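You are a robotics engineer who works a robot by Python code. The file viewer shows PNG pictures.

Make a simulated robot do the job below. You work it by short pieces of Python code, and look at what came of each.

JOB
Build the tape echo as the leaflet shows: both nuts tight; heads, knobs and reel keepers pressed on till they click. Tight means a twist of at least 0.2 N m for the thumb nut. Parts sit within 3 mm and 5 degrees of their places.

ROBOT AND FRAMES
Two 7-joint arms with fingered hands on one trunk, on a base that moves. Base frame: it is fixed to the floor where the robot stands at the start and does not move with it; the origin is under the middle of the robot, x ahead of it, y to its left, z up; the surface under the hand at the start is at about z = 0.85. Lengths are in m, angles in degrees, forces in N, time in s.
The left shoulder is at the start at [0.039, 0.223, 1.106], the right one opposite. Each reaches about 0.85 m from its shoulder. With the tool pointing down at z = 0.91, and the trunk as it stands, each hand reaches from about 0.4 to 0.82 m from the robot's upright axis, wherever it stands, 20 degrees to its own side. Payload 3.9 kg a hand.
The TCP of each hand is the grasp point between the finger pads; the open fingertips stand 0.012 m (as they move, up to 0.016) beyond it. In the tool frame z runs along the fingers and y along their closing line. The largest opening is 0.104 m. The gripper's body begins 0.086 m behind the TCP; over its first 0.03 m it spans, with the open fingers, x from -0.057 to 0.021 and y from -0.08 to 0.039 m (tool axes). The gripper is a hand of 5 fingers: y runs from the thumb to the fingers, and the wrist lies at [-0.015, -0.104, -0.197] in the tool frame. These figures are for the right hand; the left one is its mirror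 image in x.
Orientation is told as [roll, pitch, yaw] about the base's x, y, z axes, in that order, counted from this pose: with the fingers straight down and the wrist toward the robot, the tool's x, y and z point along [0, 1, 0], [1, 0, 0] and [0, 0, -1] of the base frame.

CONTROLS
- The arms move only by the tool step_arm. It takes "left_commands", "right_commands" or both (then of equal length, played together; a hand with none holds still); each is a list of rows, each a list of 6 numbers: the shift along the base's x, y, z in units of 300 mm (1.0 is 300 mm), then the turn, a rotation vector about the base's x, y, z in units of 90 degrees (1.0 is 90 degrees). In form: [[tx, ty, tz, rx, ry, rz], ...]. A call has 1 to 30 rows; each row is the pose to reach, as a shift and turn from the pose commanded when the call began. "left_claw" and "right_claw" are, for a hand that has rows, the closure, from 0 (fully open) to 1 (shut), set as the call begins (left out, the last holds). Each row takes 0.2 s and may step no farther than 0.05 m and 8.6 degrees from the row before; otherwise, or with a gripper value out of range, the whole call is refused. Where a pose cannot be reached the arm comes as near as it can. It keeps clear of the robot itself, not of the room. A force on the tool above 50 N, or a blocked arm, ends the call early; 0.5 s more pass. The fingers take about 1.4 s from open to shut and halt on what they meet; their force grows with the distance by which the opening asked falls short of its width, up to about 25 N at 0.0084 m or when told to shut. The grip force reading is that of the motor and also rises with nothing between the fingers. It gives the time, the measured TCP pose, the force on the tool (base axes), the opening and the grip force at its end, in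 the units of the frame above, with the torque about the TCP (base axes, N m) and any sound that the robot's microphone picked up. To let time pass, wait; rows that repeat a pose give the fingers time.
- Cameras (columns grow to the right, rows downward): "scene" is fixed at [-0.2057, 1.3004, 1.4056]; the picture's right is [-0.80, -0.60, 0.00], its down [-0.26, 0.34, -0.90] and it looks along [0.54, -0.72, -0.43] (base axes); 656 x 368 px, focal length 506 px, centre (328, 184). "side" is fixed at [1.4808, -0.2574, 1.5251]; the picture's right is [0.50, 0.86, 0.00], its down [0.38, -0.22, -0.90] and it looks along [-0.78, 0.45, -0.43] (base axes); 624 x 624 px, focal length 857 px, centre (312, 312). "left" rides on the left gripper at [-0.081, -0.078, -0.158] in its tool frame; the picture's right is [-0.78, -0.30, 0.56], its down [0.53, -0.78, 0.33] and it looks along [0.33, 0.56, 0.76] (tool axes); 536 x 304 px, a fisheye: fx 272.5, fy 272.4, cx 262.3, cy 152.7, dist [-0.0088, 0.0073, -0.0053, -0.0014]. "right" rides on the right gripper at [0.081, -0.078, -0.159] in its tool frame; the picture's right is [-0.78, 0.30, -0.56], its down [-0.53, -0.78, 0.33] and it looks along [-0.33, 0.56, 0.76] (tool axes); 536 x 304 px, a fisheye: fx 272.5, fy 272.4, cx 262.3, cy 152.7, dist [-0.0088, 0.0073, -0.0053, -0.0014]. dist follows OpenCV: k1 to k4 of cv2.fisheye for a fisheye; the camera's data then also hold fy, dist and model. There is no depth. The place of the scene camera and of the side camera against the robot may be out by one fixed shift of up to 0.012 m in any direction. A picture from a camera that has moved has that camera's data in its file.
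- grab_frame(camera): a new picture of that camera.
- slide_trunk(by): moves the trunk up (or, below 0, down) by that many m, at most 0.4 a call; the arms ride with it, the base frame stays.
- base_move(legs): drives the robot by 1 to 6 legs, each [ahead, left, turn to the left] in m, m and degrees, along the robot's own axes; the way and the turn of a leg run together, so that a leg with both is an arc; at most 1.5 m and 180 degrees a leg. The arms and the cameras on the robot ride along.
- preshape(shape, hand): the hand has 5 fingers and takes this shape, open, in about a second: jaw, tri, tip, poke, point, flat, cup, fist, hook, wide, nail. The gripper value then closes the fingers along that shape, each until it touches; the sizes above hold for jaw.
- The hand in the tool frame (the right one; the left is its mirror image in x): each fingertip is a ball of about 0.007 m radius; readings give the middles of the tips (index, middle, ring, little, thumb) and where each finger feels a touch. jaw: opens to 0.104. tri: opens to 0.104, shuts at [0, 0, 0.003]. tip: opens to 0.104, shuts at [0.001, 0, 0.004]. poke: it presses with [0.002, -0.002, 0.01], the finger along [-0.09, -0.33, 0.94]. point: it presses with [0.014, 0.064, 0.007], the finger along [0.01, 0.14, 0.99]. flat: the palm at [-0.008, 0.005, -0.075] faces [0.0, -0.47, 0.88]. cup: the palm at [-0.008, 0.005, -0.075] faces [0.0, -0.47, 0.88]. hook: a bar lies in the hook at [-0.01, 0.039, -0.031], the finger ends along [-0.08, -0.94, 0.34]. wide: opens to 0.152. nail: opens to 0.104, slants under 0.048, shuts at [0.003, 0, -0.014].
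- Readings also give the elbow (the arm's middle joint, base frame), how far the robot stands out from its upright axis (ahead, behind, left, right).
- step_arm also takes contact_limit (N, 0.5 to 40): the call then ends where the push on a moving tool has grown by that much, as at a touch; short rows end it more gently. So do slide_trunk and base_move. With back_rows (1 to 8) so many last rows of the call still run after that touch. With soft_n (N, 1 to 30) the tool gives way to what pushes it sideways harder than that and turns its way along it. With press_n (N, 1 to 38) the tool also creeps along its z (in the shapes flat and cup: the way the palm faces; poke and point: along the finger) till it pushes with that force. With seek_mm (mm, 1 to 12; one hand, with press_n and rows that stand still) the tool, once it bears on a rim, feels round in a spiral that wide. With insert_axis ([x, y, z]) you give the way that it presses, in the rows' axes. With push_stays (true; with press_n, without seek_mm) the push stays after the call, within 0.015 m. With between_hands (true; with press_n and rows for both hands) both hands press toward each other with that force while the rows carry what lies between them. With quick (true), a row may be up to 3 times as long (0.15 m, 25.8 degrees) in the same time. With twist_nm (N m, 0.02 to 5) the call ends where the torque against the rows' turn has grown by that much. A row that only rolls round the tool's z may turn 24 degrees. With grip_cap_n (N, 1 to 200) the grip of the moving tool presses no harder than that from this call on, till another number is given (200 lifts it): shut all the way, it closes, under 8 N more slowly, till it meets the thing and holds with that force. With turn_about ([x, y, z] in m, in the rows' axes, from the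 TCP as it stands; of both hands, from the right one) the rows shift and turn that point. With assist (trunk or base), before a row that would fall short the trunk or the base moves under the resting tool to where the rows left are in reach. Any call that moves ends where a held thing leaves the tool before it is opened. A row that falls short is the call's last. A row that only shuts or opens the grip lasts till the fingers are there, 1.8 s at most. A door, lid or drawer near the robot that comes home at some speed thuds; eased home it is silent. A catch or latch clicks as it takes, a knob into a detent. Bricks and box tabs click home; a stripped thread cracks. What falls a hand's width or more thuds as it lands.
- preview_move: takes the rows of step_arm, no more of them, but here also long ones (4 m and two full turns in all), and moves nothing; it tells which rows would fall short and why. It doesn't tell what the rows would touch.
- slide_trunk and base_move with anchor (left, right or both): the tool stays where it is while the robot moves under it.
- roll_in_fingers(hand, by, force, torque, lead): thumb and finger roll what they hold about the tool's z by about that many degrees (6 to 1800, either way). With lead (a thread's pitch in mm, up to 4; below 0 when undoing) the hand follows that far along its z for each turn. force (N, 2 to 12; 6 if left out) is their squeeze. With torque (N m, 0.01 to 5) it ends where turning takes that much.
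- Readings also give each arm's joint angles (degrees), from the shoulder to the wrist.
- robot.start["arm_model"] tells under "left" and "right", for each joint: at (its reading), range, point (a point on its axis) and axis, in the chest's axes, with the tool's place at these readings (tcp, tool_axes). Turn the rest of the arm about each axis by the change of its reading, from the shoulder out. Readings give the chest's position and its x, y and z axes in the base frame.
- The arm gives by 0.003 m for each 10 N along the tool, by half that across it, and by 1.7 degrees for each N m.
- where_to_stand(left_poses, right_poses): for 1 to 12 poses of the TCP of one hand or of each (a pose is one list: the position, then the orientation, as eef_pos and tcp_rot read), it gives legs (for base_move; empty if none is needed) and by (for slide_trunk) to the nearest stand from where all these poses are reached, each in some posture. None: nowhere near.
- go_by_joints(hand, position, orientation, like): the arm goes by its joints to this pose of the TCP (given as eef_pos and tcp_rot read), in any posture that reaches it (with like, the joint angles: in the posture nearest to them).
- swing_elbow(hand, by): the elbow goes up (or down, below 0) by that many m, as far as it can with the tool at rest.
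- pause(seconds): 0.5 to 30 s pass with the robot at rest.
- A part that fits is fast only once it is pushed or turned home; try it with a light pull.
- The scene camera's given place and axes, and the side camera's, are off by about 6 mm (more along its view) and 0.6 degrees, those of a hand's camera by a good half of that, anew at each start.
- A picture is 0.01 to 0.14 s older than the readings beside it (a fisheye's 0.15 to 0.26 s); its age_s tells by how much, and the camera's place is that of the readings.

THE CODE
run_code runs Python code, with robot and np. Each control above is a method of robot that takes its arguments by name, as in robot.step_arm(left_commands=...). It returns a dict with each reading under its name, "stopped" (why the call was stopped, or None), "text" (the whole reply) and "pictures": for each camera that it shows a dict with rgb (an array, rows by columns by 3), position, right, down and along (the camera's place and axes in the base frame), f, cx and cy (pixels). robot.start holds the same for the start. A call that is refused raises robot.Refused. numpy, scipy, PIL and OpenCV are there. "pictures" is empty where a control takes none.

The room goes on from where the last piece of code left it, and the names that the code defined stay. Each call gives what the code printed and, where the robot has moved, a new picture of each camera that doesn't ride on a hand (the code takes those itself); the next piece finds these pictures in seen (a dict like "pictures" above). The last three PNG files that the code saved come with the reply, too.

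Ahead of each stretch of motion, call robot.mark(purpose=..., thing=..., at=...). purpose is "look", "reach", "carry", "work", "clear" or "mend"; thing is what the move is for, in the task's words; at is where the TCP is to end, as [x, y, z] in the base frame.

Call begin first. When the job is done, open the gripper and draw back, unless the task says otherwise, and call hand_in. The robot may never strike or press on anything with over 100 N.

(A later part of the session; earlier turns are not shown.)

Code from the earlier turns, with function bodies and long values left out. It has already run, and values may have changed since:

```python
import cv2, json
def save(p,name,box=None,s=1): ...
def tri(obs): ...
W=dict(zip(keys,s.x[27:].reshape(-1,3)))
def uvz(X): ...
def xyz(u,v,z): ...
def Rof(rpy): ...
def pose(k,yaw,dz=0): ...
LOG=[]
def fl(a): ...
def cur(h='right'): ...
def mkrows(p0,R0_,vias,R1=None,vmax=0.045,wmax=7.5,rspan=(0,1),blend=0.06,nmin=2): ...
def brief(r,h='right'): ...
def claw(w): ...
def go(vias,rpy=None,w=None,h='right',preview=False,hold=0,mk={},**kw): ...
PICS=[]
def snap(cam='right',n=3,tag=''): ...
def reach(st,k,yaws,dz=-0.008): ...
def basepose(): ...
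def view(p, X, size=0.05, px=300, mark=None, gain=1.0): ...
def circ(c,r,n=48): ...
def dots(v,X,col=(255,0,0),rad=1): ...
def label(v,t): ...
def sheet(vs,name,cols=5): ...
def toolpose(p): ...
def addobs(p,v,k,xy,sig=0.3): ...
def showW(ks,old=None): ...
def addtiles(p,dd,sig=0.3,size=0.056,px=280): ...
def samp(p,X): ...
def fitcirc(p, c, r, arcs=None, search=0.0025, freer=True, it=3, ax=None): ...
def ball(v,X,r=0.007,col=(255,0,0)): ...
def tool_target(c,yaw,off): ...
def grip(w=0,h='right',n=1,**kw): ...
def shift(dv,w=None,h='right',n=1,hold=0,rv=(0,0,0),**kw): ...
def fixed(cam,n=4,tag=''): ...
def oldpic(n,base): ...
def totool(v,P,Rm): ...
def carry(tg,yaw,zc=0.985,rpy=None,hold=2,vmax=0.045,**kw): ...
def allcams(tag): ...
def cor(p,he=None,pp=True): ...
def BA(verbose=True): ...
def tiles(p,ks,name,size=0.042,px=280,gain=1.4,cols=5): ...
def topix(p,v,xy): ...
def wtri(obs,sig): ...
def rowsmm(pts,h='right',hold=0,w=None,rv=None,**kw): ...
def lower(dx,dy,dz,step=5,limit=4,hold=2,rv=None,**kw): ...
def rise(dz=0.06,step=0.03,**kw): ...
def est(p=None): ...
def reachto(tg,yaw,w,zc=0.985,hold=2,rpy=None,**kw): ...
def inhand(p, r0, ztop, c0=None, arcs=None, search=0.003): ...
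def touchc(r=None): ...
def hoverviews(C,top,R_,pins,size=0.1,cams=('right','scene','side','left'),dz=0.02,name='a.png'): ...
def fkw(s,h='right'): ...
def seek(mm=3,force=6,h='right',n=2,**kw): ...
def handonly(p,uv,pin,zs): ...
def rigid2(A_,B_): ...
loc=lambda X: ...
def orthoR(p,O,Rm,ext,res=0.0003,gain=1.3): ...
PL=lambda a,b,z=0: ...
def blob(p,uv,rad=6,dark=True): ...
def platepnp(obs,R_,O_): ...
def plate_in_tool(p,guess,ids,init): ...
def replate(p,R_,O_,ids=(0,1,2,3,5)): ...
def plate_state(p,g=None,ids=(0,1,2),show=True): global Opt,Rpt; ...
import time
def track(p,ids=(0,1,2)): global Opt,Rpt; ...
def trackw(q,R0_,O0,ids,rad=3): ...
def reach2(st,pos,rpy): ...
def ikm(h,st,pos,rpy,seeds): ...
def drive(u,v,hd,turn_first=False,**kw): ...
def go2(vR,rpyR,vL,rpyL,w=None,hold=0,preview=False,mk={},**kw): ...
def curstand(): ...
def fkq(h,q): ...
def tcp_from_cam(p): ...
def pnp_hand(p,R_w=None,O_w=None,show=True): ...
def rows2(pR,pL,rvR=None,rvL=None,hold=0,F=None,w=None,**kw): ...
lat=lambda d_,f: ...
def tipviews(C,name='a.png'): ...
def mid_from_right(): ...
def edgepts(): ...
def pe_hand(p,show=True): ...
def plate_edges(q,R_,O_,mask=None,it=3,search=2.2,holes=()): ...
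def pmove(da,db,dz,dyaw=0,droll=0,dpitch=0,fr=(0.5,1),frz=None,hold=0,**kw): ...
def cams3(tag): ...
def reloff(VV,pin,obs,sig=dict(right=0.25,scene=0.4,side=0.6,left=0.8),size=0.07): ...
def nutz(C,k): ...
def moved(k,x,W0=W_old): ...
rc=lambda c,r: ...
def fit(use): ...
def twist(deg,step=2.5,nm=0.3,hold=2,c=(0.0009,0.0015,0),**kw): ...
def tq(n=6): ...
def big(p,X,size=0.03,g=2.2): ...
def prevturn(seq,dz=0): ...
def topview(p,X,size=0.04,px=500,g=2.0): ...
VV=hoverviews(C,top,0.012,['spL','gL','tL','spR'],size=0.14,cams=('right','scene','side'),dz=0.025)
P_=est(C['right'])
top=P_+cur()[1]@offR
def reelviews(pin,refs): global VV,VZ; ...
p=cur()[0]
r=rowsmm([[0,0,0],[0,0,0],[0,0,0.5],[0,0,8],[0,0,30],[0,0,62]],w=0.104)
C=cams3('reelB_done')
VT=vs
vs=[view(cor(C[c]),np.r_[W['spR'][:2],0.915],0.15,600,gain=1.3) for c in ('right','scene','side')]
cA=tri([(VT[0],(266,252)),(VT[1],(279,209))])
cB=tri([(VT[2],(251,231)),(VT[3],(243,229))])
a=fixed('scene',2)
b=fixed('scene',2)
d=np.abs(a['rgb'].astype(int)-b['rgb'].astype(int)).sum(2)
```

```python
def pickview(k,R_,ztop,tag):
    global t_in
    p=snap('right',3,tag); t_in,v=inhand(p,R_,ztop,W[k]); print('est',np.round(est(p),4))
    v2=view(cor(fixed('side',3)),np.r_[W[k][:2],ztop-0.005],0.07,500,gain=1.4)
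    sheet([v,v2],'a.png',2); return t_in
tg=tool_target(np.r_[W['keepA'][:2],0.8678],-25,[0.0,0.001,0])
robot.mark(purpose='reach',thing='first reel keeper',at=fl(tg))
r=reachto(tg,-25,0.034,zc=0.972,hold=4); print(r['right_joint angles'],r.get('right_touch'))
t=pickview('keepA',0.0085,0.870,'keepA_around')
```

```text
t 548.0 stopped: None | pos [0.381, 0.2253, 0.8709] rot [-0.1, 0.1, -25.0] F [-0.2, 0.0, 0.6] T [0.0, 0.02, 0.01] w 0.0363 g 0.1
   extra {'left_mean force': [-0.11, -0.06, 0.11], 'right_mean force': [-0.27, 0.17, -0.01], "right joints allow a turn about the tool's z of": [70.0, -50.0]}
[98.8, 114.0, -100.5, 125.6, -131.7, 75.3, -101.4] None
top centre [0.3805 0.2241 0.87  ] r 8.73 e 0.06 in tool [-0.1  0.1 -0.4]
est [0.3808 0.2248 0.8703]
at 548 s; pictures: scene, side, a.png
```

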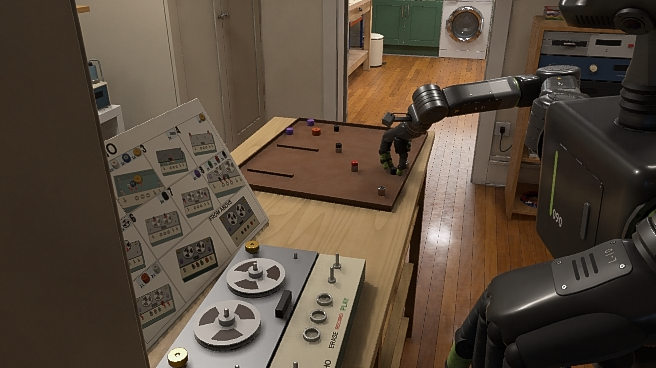

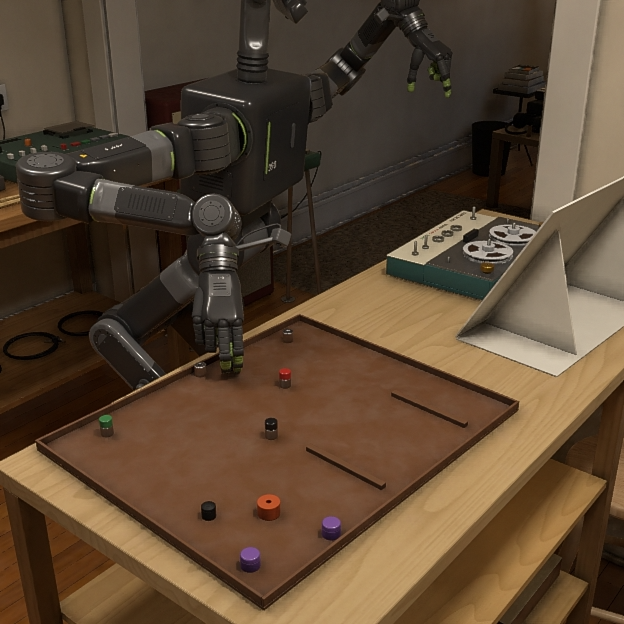

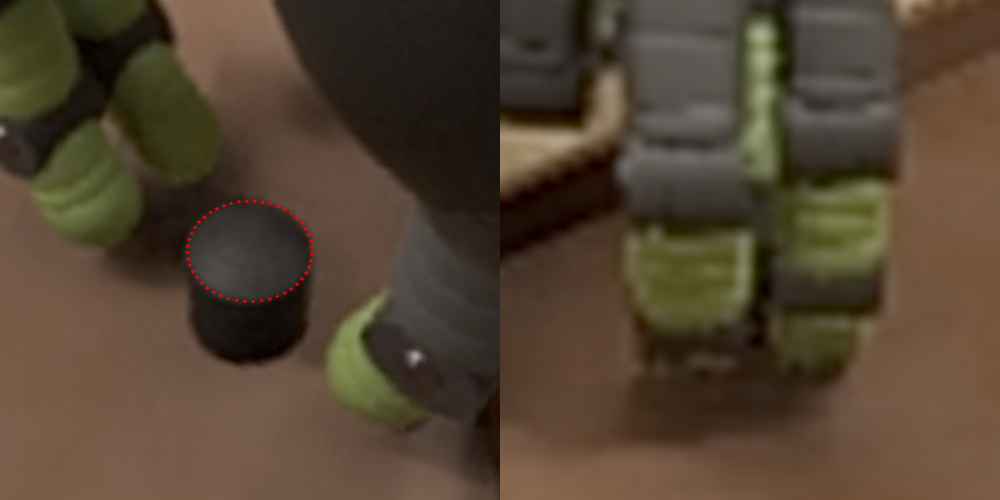

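```python
d=Rof([0,0,-25])@np.array([0,-1.0,3.3])
r=rowsmm([d],hold=6,w=0,grip_cap_n=11); print(r['right_fingertips'],r.get('right_touch'),touchc(r))
t=pickview('keepA',0.0085,0.870,'keepA_grip')
```

```text
t 549.8 stopped: None | pos [0.381, 0.2262, 0.8677] rot [-0.1, 0.1, -25.0] F [0.2, 0.0, -0.4] T [0.03, -0.02, 0.0] w 0.0125 g 8.0
   extra {'left_mean force': [0.27, -0.13, 0.05], 'right_mean force': [0.04, 0.07, -0.06], 'right_touch': [[0.0055, 0.0065, 0.0026], [-0.0053, 0.0071, 0.0036], None, None, [0.0012, -0.0082, 0.002]], "right joints allow a turn about the tool's z of": [70.0, -40.0]}
   moved [ 0.   0.9 -3.2]
[[0.0092, 0.01, 0.0046], [-0.0092, 0.011, 0.0036], [-0.0256, -0.0071, -0.0578], [-0.0364, -0.0066, -0.064], [0.0009, -0.0141, 0.0019]] [[0.0055, 0.0065, 0.0026], [-0.0053, 0.0071, 0.0036], None, None, [0.0012, -0.0082, 0.002]] [-0.3  0.2  8.5  2.7]
top centre [0.3794 0.2222 0.87  ] r 8.84 e 0.05 in tool [-2.2  0.6 -3.6]
est [0.3803 0.2253 0.8671]
at 550 s; pictures: scene, side, a.png
```

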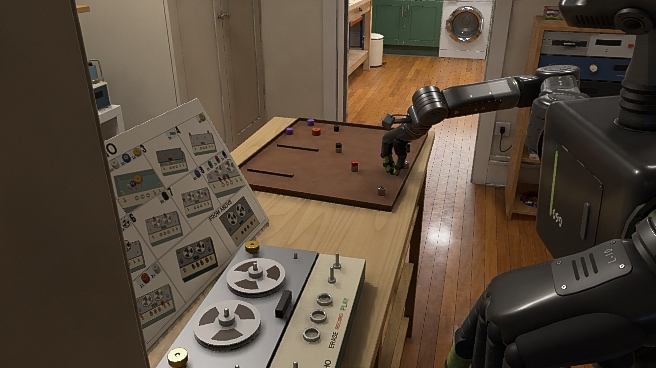

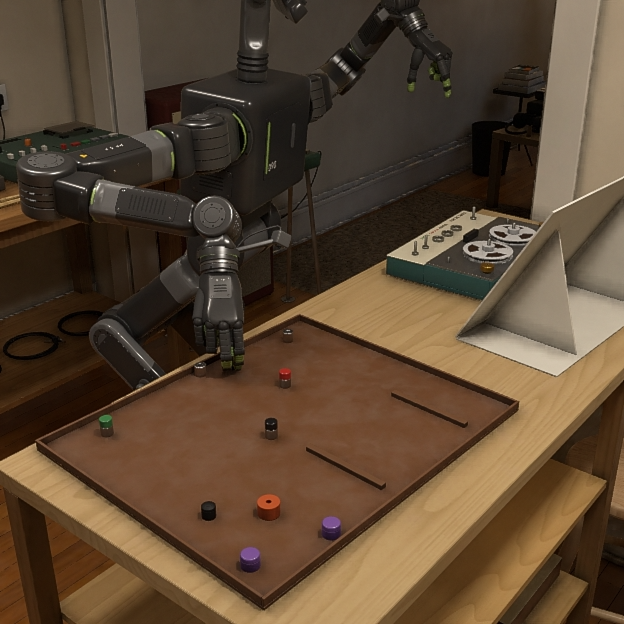

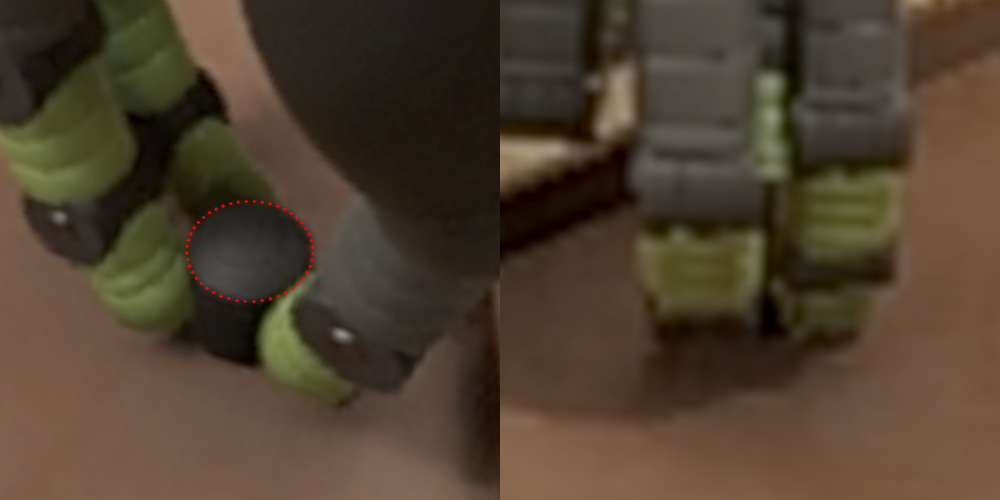

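```python
def carry2(tg,yaw,zlow=0.925,zc=0.972,hold=4,vmax=0.045,pitch=0):
    p0=cur()[0]; a=uvz(p0); b=uvz(tg)
    vm=min(0.48,b[1]-0.06); f=(vm-a[1])/(b[1]-a[1]); um=a[0]+f*(b[0]-a[0])
    vias=[np.r_[p0[:2],zlow],xyz(um,vm,zc),np.r_[tg[:2],zc],np.asarray(tg,float)]
    mk=dict(rspan=(0.08,0.85),blend=0.05,vmax=vmax)
    n=len(mkrows(p0,cur()[1],vias,Rof([0,pitch,yaw]),**mk)); print(n,'rows')
    return go(vias,[0,pitch,yaw],hold=min(hold,30-n),mk=mk)
def hov(pin,R_,offT,tag,dz=0.016,size=0.07,h=0.016):
    global C,top,VV,P_
    C=cams3(tag); P_=est(C['right']); top=P_+cur()[1]@np.array(offT); print('tcp',np.round(P_,4),'top',np.round(top,4),'pin-top',np.round((W[pin]-top)*1000,1))
    VV={}
    for k in ('right','scene','side'):
        v=view(cor(C[k]),top-[0,0,dz],size,600,gain=1.7); dots(v,circ(top,R_,24)); dots(v,top,rad=1.5); dots(v,circ(top-[0,0,h],R_,24),(255,255,0)); dots(v,[W[pin]],(0,255,255),1.5); VV[k]=v
    sheet(list(VV.values()),'a.png',3)
offK=np.array([-0.0005,0.0010,-0.0030])
tg=tool_target(np.r_[W['spL'][:2],0.9635],40,offK)
robot.mark(purpose='carry',thing='first reel keeper',at=fl(np.r_[tg[:2],0.935]))
r=carry2(tg,40); print(r['right_joint angles'],r.get('right_touch'),touchc(r))
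hov('spL',0.0087,offK,'keepA_hover')
```

```text
20 rows
t 555.6 stopped: None | pos [0.2458, 0.9214, 0.9601] rot [0.0, -0.2, 40.0] F [-0.3, -0.1, -0.1] T [0.02, -0.03, 0.02] w 0.0091 g 10.5
   extra {'left_mean force': [0.13, 0.13, -0.07], 'right_mean force': [0.04, -0.07, -0.18], 'right_touch': [[0.0062, 0.0058, 0.0044], [-0.0061, 0.0069, 0.0036], None, None, [0.0017, -0.0082, 0.0017]], "right joints allow a turn about the tool's z of": [70.0, -50.0]}
[101.3, 5.3, -88.2, 78.3, -119.9, 79.8, -109.4] [[0.0062, 0.0058, 0.0044], [-0.0061, 0.0069, 0.0036], None, None, [0.0017, -0.0082, 0.0017]] [-0.5  0.2  8.7  3.2]
tcp [0.2457 0.9207 0.959 ] top [0.2468 0.921  0.962 ] pin-top [  3.4   2.6 -29.3]
at 556 s; pictures: scene, side, a.png
```

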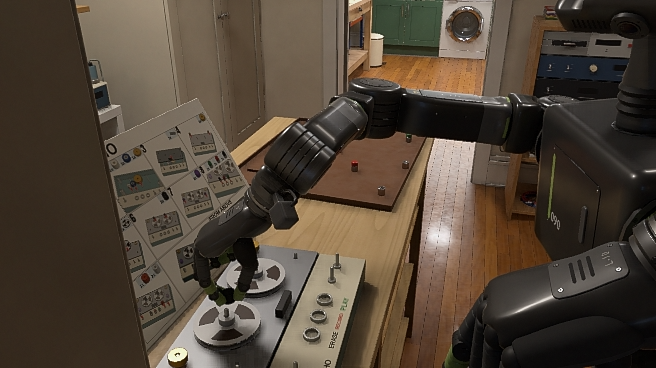

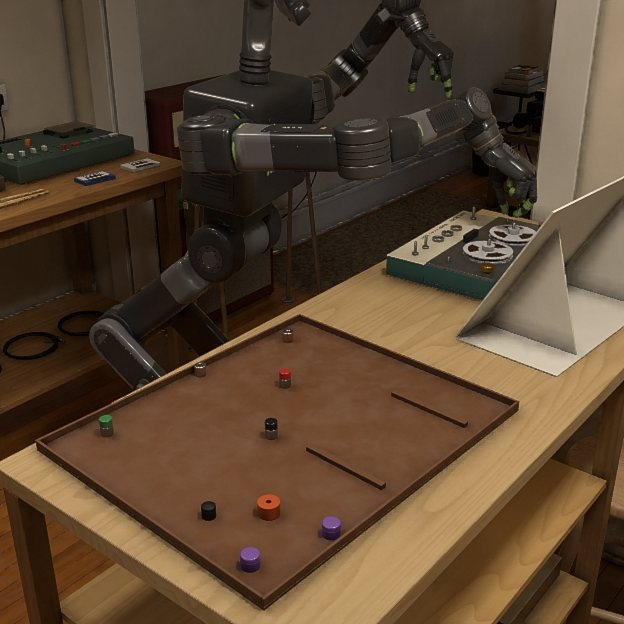

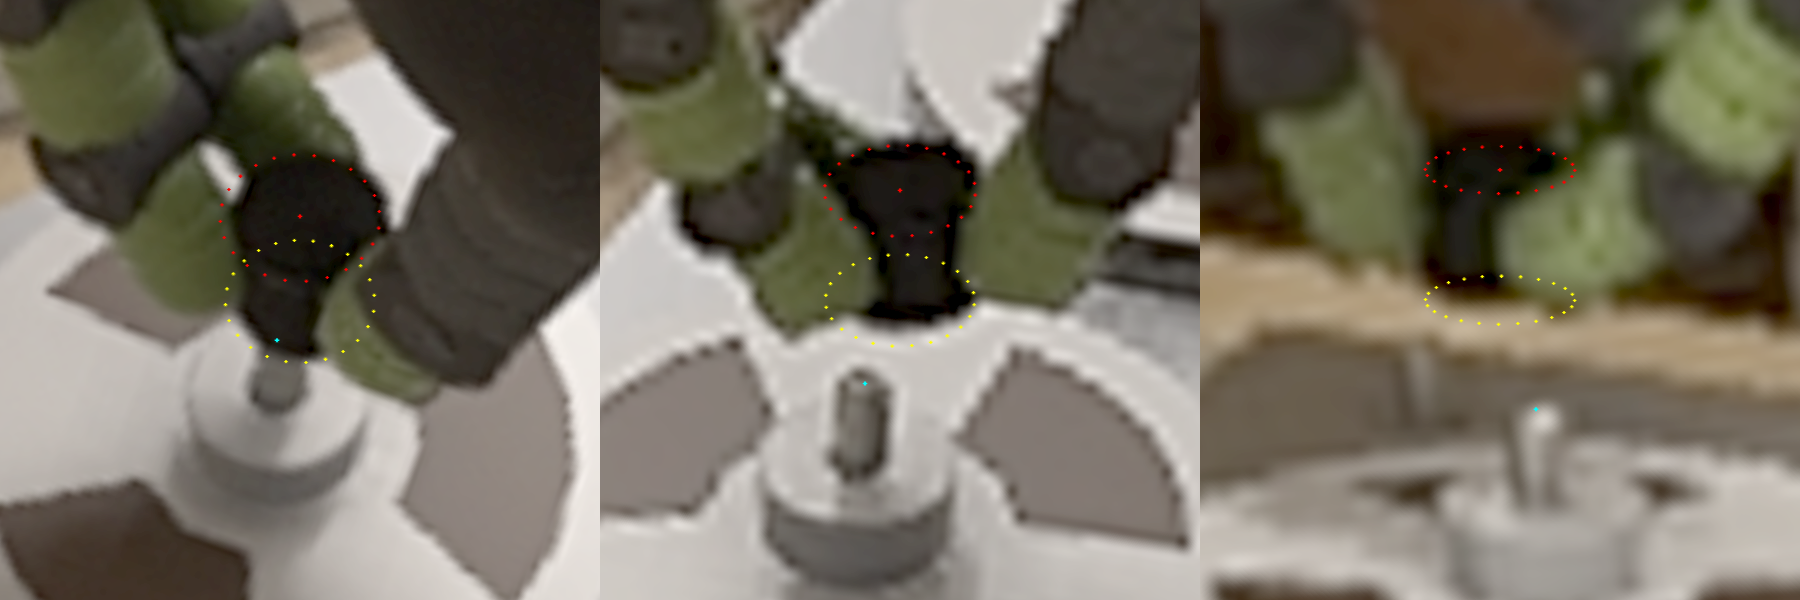

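```python
off=reloff(VV,W['spL'],{'right':((307,214),(277,340)),'scene':((303,186),(262,383)),'side':((298,160),(341,410))})
vs=[]
for k in ('right','scene','side'):
    v=view(cor(C[k]),top-[0,0,0.008],0.04,600,gain=3.0); vs.append(v)
sheet(vs,'a.png',3)
```

```text
part top [0.2462 0.9203 0.963 ] res px [[-0.8, 0.44], [1.21, -2.61], [-0.03, 3.25]] sd [0.37 0.22 0.41] offset [  3.9    3.23 -30.2 ]
at 556 s; pictures: a.png
```

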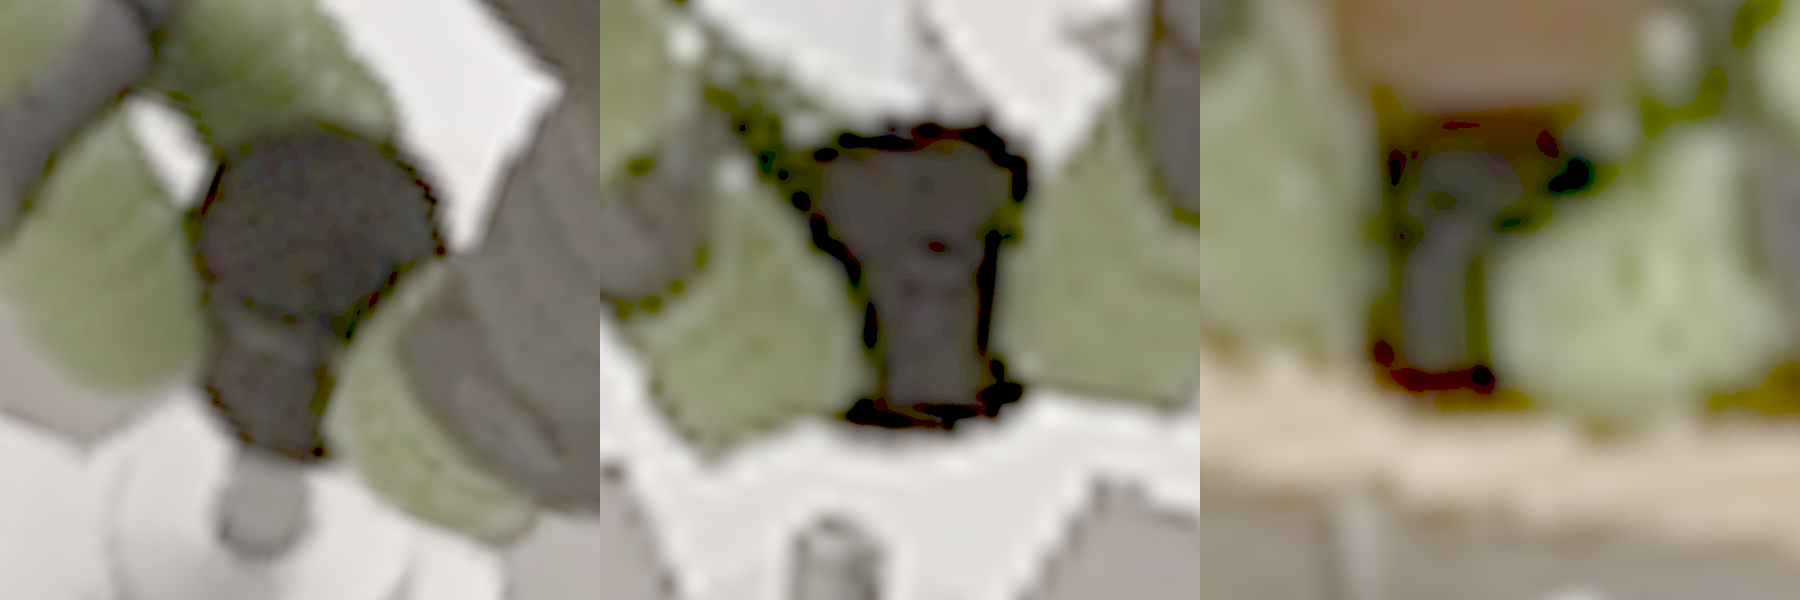

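```python
r=rowsmm([[2,1.7,-3],[3.9,3.3,-7],[3.9,3.3,-11],[3.9,3.3,-15],[3.9,3.3,-18],[3.9,3.3,-21],[3.9,3.3,-24],[3.9,3.3,-26]],hold=2,contact_limit=3)
print(r.get('right_touch'))
hov('spL',0.0087,offK,'keepA_low',dz=0.008)
```

```text
t 557.8 stopped: None | pos [0.2512, 0.924, 0.9331] rot [-0.2, -0.2, 40.2] F [0.3, 0.3, 2.4] T [0.02, -0.03, 0.0] w 0.0091 g 11.3
   extra {'left_mean force': [0.32, 0.4, 0.0], 'right_mean force': [-0.64, 0.19, 1.27], 'right_touch': [[0.0063, 0.0056, 0.0026], [-0.0058, 0.0062, 0.0052], None, None, [0.0007, -0.0082, 0.0024]], "right joints allow a turn about the tool's z of": [60.0, -40.0]}
   moved [  5.4   2.6 -27. ]
[[0.0063, 0.0056, 0.0026], [-0.0058, 0.0062, 0.0052], None, None, [0.0007, -0.0082, 0.0024]]
tcp [0.2506 0.9244 0.9337] top [0.2517 0.9246 0.9367] pin-top [-1.6 -1.1 -3.9]
at 558 s; pictures: scene, side, a.png
```

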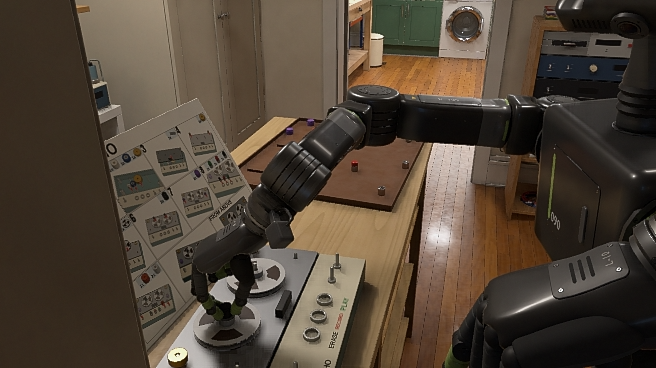

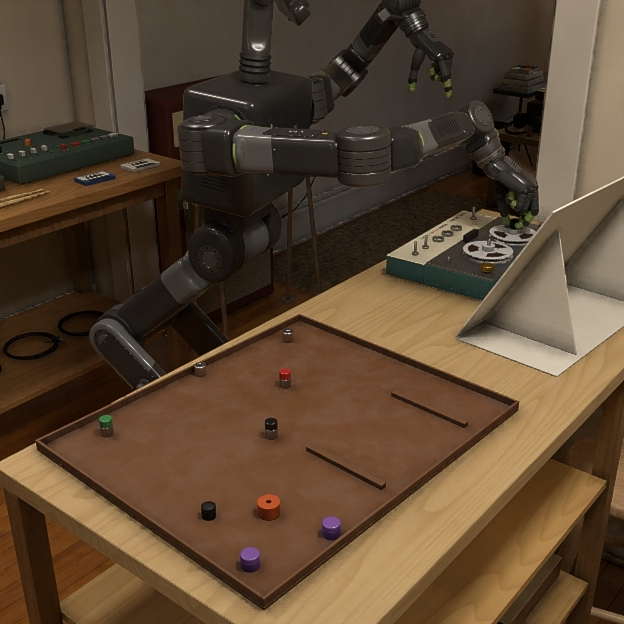

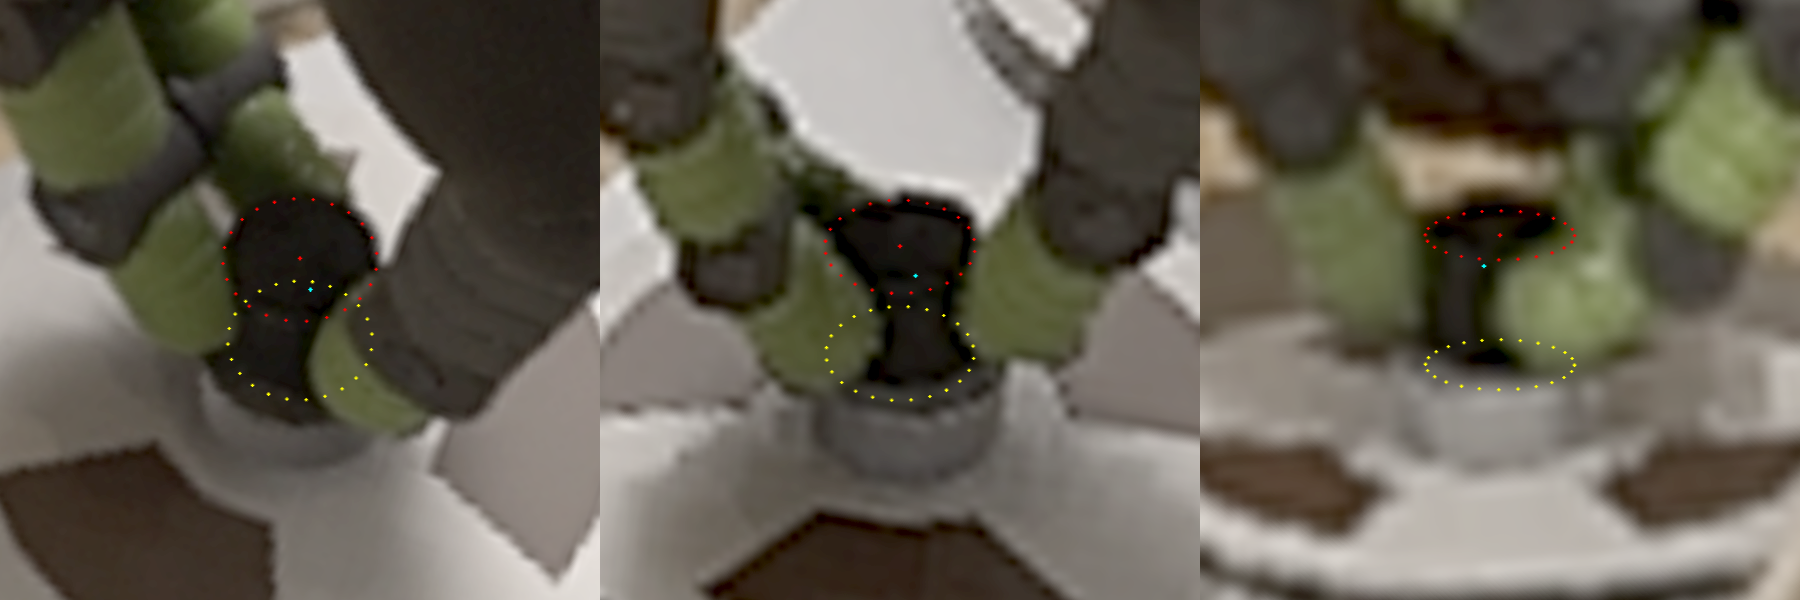

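```python
robot.mark(purpose='work',thing='first reel keeper',at=fl(cur()[0]-[0,0,0.002]))
r=rowsmm([[0,0,0]],hold=5,press_n=12)
print(r.get('right_touch'),r['right_fingertips'])
hov('spL',0.0087,offK,'keepA_press',dz=0.008)
```

```text
t 559.2 stopped: None | pos [0.2521, 0.9249, 0.9312] rot [0.1, -0.6, 40.0] F [1.0, 0.0, 10.0] T [-0.02, -0.02, 0.05] w 0.0099 g 10.9
   extra {'left_mean force': [0.0, -0.11, -0.03], 'right_mean force': [0.08, -0.73, 7.78], 'right_touch': [[0.0052, 0.0052, 0.0032], [-0.0073, 0.0053, 0.0058], None, None, [0.0012, -0.0087, 0.0027]], "right joints allow a turn about the tool's z of": [60.0, -40.0], 'heard': 'snap'}
   moved [ 0.9  0.9 -1.9]
[[0.0052, 0.0052, 0.0032], [-0.0073, 0.0053, 0.0058], None, None, [0.0012, -0.0087, 0.0027]] [[0.0072, 0.0089, 0.0026], [-0.0093, 0.0089, 0.0037], [-0.0256, -0.0051, -0.0664], [-0.0364, -0.0057, -0.0696], [0.0006, -0.0133, 0.0026]]
tcp [0.2515 0.924  0.931 ] top [0.2526 0.9242 0.934 ] pin-top [-2.5 -0.6 -1.2]
at 559 s; pictures: scene, side, a.png
```

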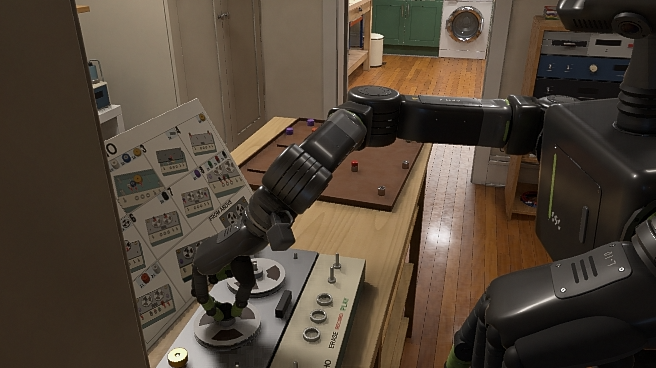

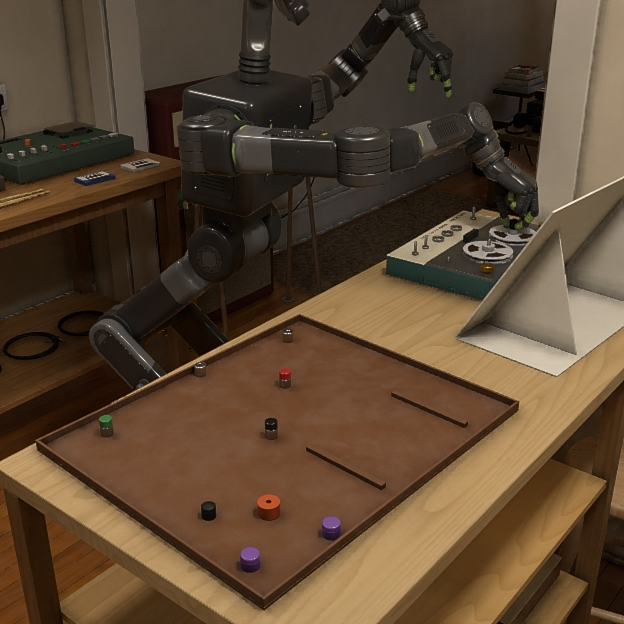

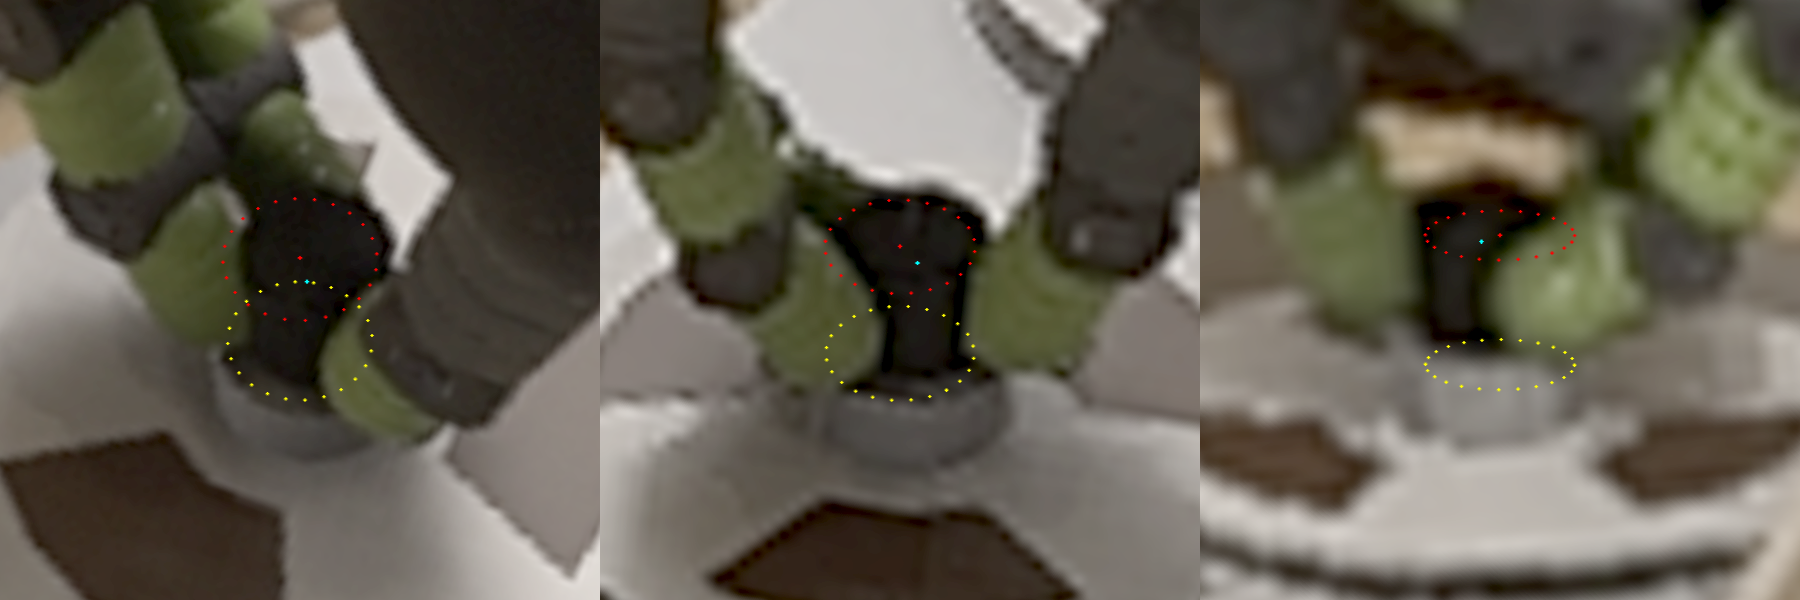

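```python
r=rowsmm([[0,0,2.2],[0,0,4.3]],hold=2)
print(r.get('right_touch'))
```

```text
t 560.1 stopped: None | pos [0.252, 0.9248, 0.9317] rot [0.0, -0.3, 40.2] F [-0.8, -1.5, 4.0] T [-0.02, 0.03, 0.03] w 0.0098 g 10.7
   extra {'left_mean force': [0.2, 0.04, -0.39], 'right_mean force': [-0.1, -0.92, 5.14], 'right_touch': [[0.0046, 0.0065, 0.0027], [-0.0063, 0.0071, 0.0066], None, None, [0.0013, -0.0087, 0.0026]], "right joints allow a turn about the tool's z of": [60.0, -40.0]}
   moved [-0.1 -0.1  0.5]
[[0.0046, 0.0065, 0.0027], [-0.0063, 0.0071, 0.0066], None, None, [0.0013, -0.0087, 0.0026]]
at 560 s; pictures: scene, side
```

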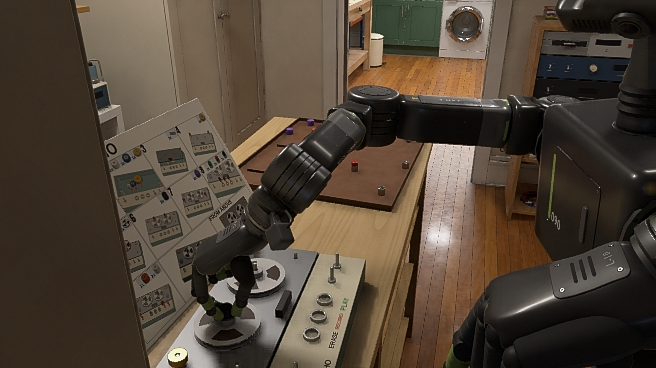

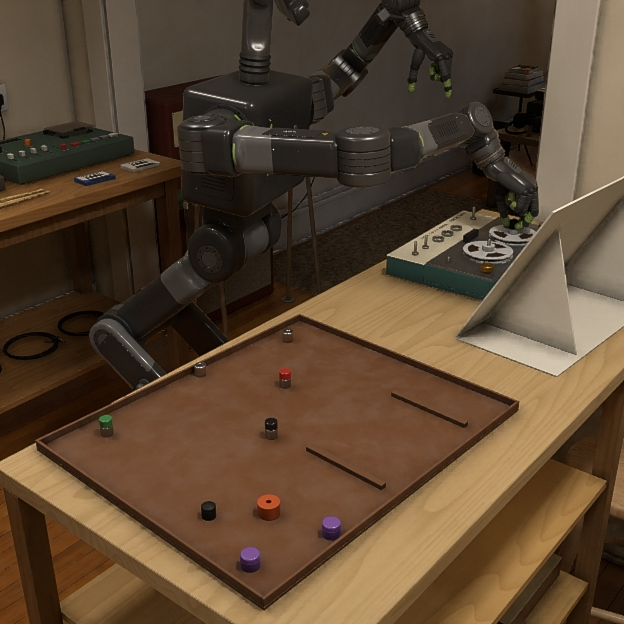

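```python
r=rowsmm([[0,-0.3,2.4],[0,-0.5,4.6]],hold=2)
print(r.get('right_touch'))
```

```text
t 561.0 stopped: None | pos [0.2515, 0.9247, 0.9327] rot [-0.1, 0.0, 40.1] F [-1.4, 1.8, -2.5] T [0.02, 0.02, 0.05] w 0.0093 g 10.5
   extra {'left_mean force': [0.0, 0.04, -0.04], 'right_mean force': [-0.73, 1.99, -2.44], 'right_touch': [[0.0048, 0.0066, 0.0032], [-0.0055, 0.0073, 0.0074], None, None, [0.0011, -0.0078, 0.0022]], "right joints allow a turn about the tool's z of": [60.0, -40.0]}
   moved [-0.5 -0.1  1. ]
[[0.0048, 0.0066, 0.0032], [-0.0055, 0.0073, 0.0074], None, None, [0.0011, -0.0078, 0.0022]]
at 561 s; pictures: scene, side
```

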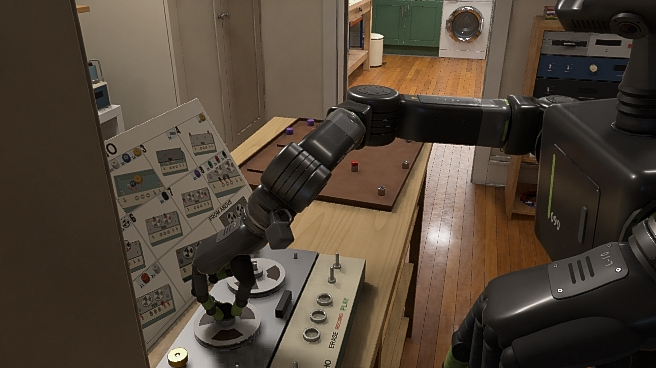

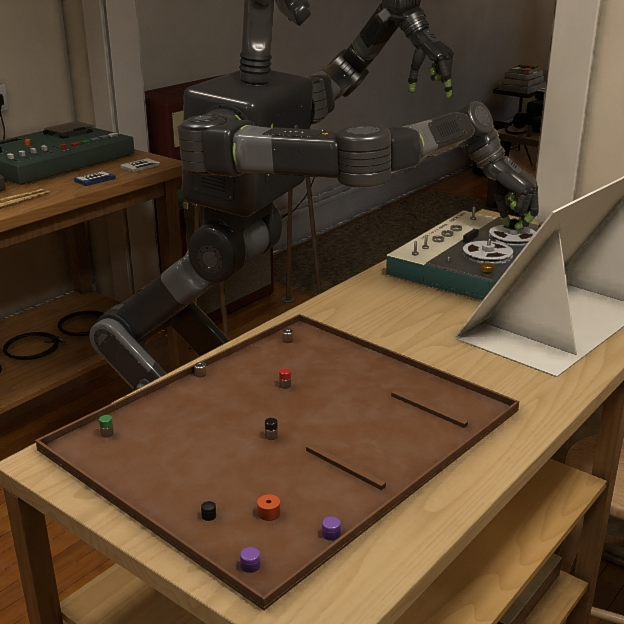

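```python
p=cur()[0]
robot.mark(purpose='clear',thing='first reel keeper',at=fl(p+[0,0,0.055]))
r=rowsmm([[0,0,-1],[0,0,-1],[0,0,0],[0,0,10],[0,0,32],[0,0,55]],w=0.034)
C=cams3('keepA_done')
vs=[view(cor(C[c]),np.r_[W['spL'][:2],0.925],0.07,500,gain=1.4) for c in ('right','scene','side')]
for v in vs: dots(v,circ(np.r_[W['spL'][:2],0.9365],0.0087,24)); dots(v,circ(np.r_[W['spL'][:2],0.921],0.012,24),(0,255,255))
sheet(vs,'a.png',3)
def best(st,k,z,yaws):
    out=[]
    for y in yaws:
        q,e,m=reach2(st,np.r_[W[k][:2],z],[0,0,y])
        out.append((m if e<0.5 else -e,y,q[3]))
    return max(out)
t0=time.time()
for st in [(0.011,v,h) for v in (0.30,0.36,0.42,0.48) for h in (25,35.2,45)]:
    print(st,[(k,)+tuple(int(x) for x in best(st,k,z,ys)) for k,z,ys in [('keepB',0.868,(-35,-20)),('purpA',0.868,(-25,-10)),('purpB',0.868,(-30,-15)),('orange',0.868,(-30,-15)),('spR',0.94,(35,50)),('gL',0.915,(45,60,70)),('kL',0.92,(45,60,70)),('sK',0.915,(45,60))]])
print(time.time()-t0)
```

```text
t 563.0 stopped: None | pos [0.2504, 0.9252, 0.9887] rot [-0.1, -0.1, 40.1] F [-0.2, -0.1, 0.6] T [0.01, -0.01, 0.02] w 0.034 g 0.1
   extra {"right joints allow a turn about the tool's z of": [60.0, -40.0]}
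   moved [-1.1  0.5 56. ]
(0.011, 0.3, 25) [('keepB', 45, -20, 62), ('purpA', -21, -10, 7), ('purpB', -21, -15, 7), ('orange', 45, -15, 50), ('spR', -54, 50, 48), ('gL', -175, 70, 56), ('kL', -154, 70, 64), ('sK', -98, 60, 65)]
(0.011, 0.3, 35.2) [('keepB', 42, -20, 73), ('purpA', 18, -10, 20), ('purpB', 6, -15, 8), ('orange', 45, -15, 63), ('spR', -11, 50, 36), ('gL', -125, 70, 46), ('kL', -105, 70, 55), ('sK', -52, 60, 57)]
(0.011, 0.3, 45) [('keepB', 45, -20, 79), ('purpA', 37, -25, 39), ('purpB', 32, -30, 34), ('orange', 42, -15, 72), ('spR', 15, 50, 47), ('gL', -80, 70, 34), ('kL', -60, 70, 45), ('sK', -10, 60, 46)]
(0.011, 0.36, 25) [('keepB', 46, -35, 48), ('purpA', -34, -10, 7), ('purpB', -40, -15, 7), ('orange', 32, -15, 37), ('spR', -14, 50, 45), ('gL', -127, 70, 55), ('kL', -106, 70, 64), ('sK', -53, 60, 66)]
(0.011, 0.36, 35.2) [('keepB', 42, -35, 60), ('purpA', -11, -10, 7), ('purpB', -21, -15, 7), ('orange', 45, -30, 51), ('spR', 13, 50, 54), ('gL', -79, 70, 45), ('kL', -59, 70, 55), ('sK', -10, 60, 57)]
(0.011, 0.36, 45) [('keepB', 44, -20, 68), ('purpA', 18, -25, 20), ('purpB', -7, -15, 11), ('orange', 42, -30, 61), ('spR', 28, 50, 68), ('gL', -36, 70, 33), ('kL', -17, 70, 45), ('sK', 12, 60, 65)]
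(0.011, 0.42, 25) [('keepB', 26, -35, 28), ('purpA', -51, -10, 7), ('purpB', -63, -15, 7), ('orange', -3, -15, 7), ('spR', 11, 50, 57), ('gL', -81, 70, 54), ('kL', -61, 70, 65), ('sK', -11, 60, 67)]
(0.011, 0.42, 35.2) [('keepB', 43, -35, 45), ('purpA', -30, -10, 7), ('purpB', -45, -15, 9), ('orange', 34, -30, 36), ('spR', 26, 50, 71), ('gL', -35, 70, 43), ('kL', -16, 70, 56), ('sK', 11, 60, 73)]
(0.011, 0.42, 45) [('keepB', 47, -35, 53), ('purpA', -15, -25, 7), ('purpB', -32, -30, 7), ('orange', 45, -30, 48), ('spR', 39, 50, 83), ('gL', 5, 70, 35), ('kL', 10, 70, 60), ('sK', 23, 60, 83)]
(0.011, 0.48, 25) [('keepB', -15, -20, 9), ('purpA', -72, -10, 7), ('purpB', -90, -30, 7), ('orange', -25, -15, 8), ('spR', 22, 50, 73), ('gL', -37, 70, 53), ('kL', -17, 70, 65), ('sK', 10, 60, 79)]
(0.011, 0.48, 35.2) [('keepB', 0, -35, 8), ('purpA', -52, -25, 7), ('purpB', -72, -30, 7), ('orange', -8, -30, 7), ('spR', 36, 50, 84), ('gL', 5, 70, 46), ('kL', 10, 70, 69), ('sK', 21, 60, 89)]
(0.011, 0.48, 45) [('keepB', 28, -35, 30), ('purpA', -37, -25, 7), ('purpB', -60, -30, 7), ('orange', 20, -30, 22), ('spR', 46, 50, 95), ('gL', 20, 70, 62), ('kL', 22, 70, 79), ('sK', 33, 60, 98)]
27.225407123565674
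at 563 s; pictures: scene, side, a.png
```

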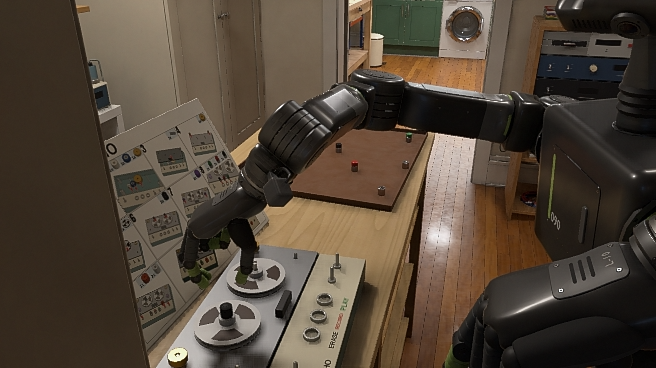

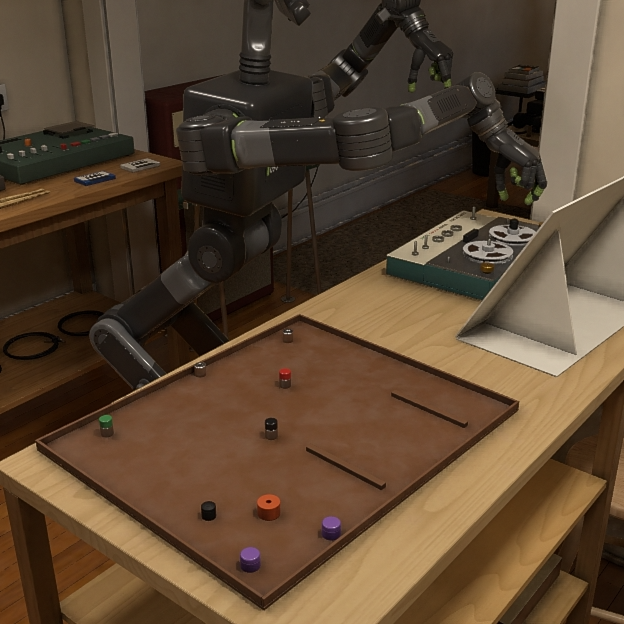

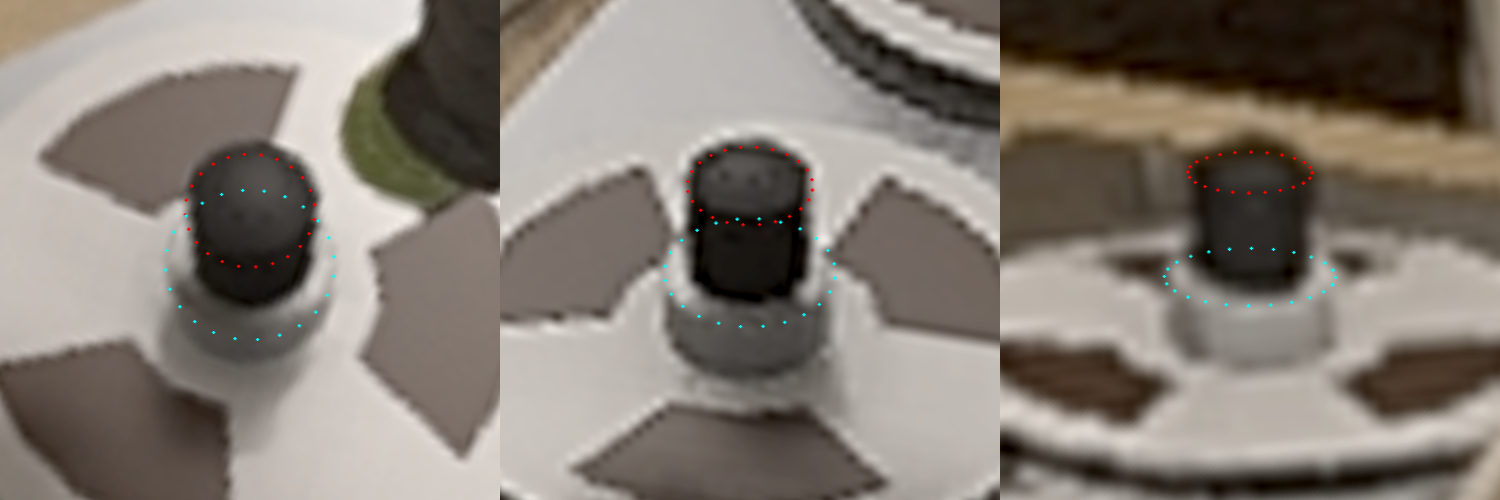

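```python
S=np.array([r['stands out'] for r in LOG]); print(S.min(0), robot.start['stands out'])
prev=None
for r in LOG:
    b=r['robot x, y, heading']
    if prev is None or np.abs(np.array(b)-prev).max()>0.004:
        ex=[ln for ln in r['text'].split('\n') if ln.split(':')[0] not in robot.start and ln.strip() and 'force' not in ln and 'touch' not in ln and 'allow' not in ln]
        print(r['clock'],np.round(uvz([b[0],b[1],0])[:2],3),b[2],r['stands out'],r['stopped'],ex)
    prev=np.array(b)
print(len(PICS),[(i,p['tag'],p['cam']) for i,p in enumerate(PICS)][:40])
p0=robot.start['pictures']
print(p0.keys())
ims=[cv2.resize(p0[k]['rgb'],None,fx=1.5,fy=1.5) for k in ('scene',)]
save(ims[0],'a.png'); save(p0['side'],'b.png',s=1.5)
save(snap('left',2,'left_look'),'c.png',s=2)
```

```text
[0.348 0.403 0.424 0.275] [0.505, 0.405, 0.612, 0.289]
0.9 [-0.003  0.001] -0.0 [0.505, 0.405, 0.612, 0.288] None []
6.6 [0.013 0.552] 35.5 [0.505, 0.405, 0.613, 0.288] None []
117.1 [0.019 0.089] 20.5 [0.738, 0.404, 0.613, 0.353] None []
118.0 [0.019 0.089] 20.6 [0.718, 0.404, 0.613, 0.353] None []
152.1 [-0.018  0.716] 20.8 [0.619, 0.403, 0.512, 0.538] None []
166.2 [0.011 0.554] 35.3 [0.576, 0.405, 0.617, 0.561] None []
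166.8 [0.011 0.554] 35.2 [0.576, 0.405, 0.618, 0.56] None []
117 [(0, 'start', 'right'), (1, 'start', 'left'), (2, 'stand', 'right'), (3, 'stand', 'left'), (4, 'overwhite', 'right'), (5, 'atwhite', 'right'), (6, 'atwhite', 'right'), (7, 'gripwhite', 'right'), (8, 'hovW', 'right'), (9, 'hovW', 'left'), (10, 'onW', 'right'), (11, 'onW', 'left'), (12, 'relW', 'right'), (13, 'relW', 'left'), (14, 'atblue', 'right'), (15, 'gripblue', 'right'), (16, 'hovB', 'right'), (17, 'hovB', 'left'), (18, 'onB', 'right'), (19, 'onB', 'left'), (20, 'onB2', 'right'), (21, 'onB2', 'left'), (22, 'onB3', 'right'), (23, 'onB3', 'left'), (24, 'atfly', 'right'), (25, 'gripfly', 'right'), (26, 'hovF', 'right'), (27, 'hovF', 'left'), (28, 'onF', 'right'), (29, 'onF', 'left'), (30, 'overplate', 'right'), (31, 'atplate', 'right'), (32, 'gripplate', 'right'), (33, 'liftplate', 'right'), (34, 'liftplate2', 'right'), (35, 'osc', 'right'), (36, 'osc', 'right'), (37, 'osc', 'right'), (38, 'osc', 'right'), (39, 'osc', 'right')]
dict_keys(['scene', 'right', 'left', 'side'])
at 563 s; pictures: a.png, b.png, c.png
```

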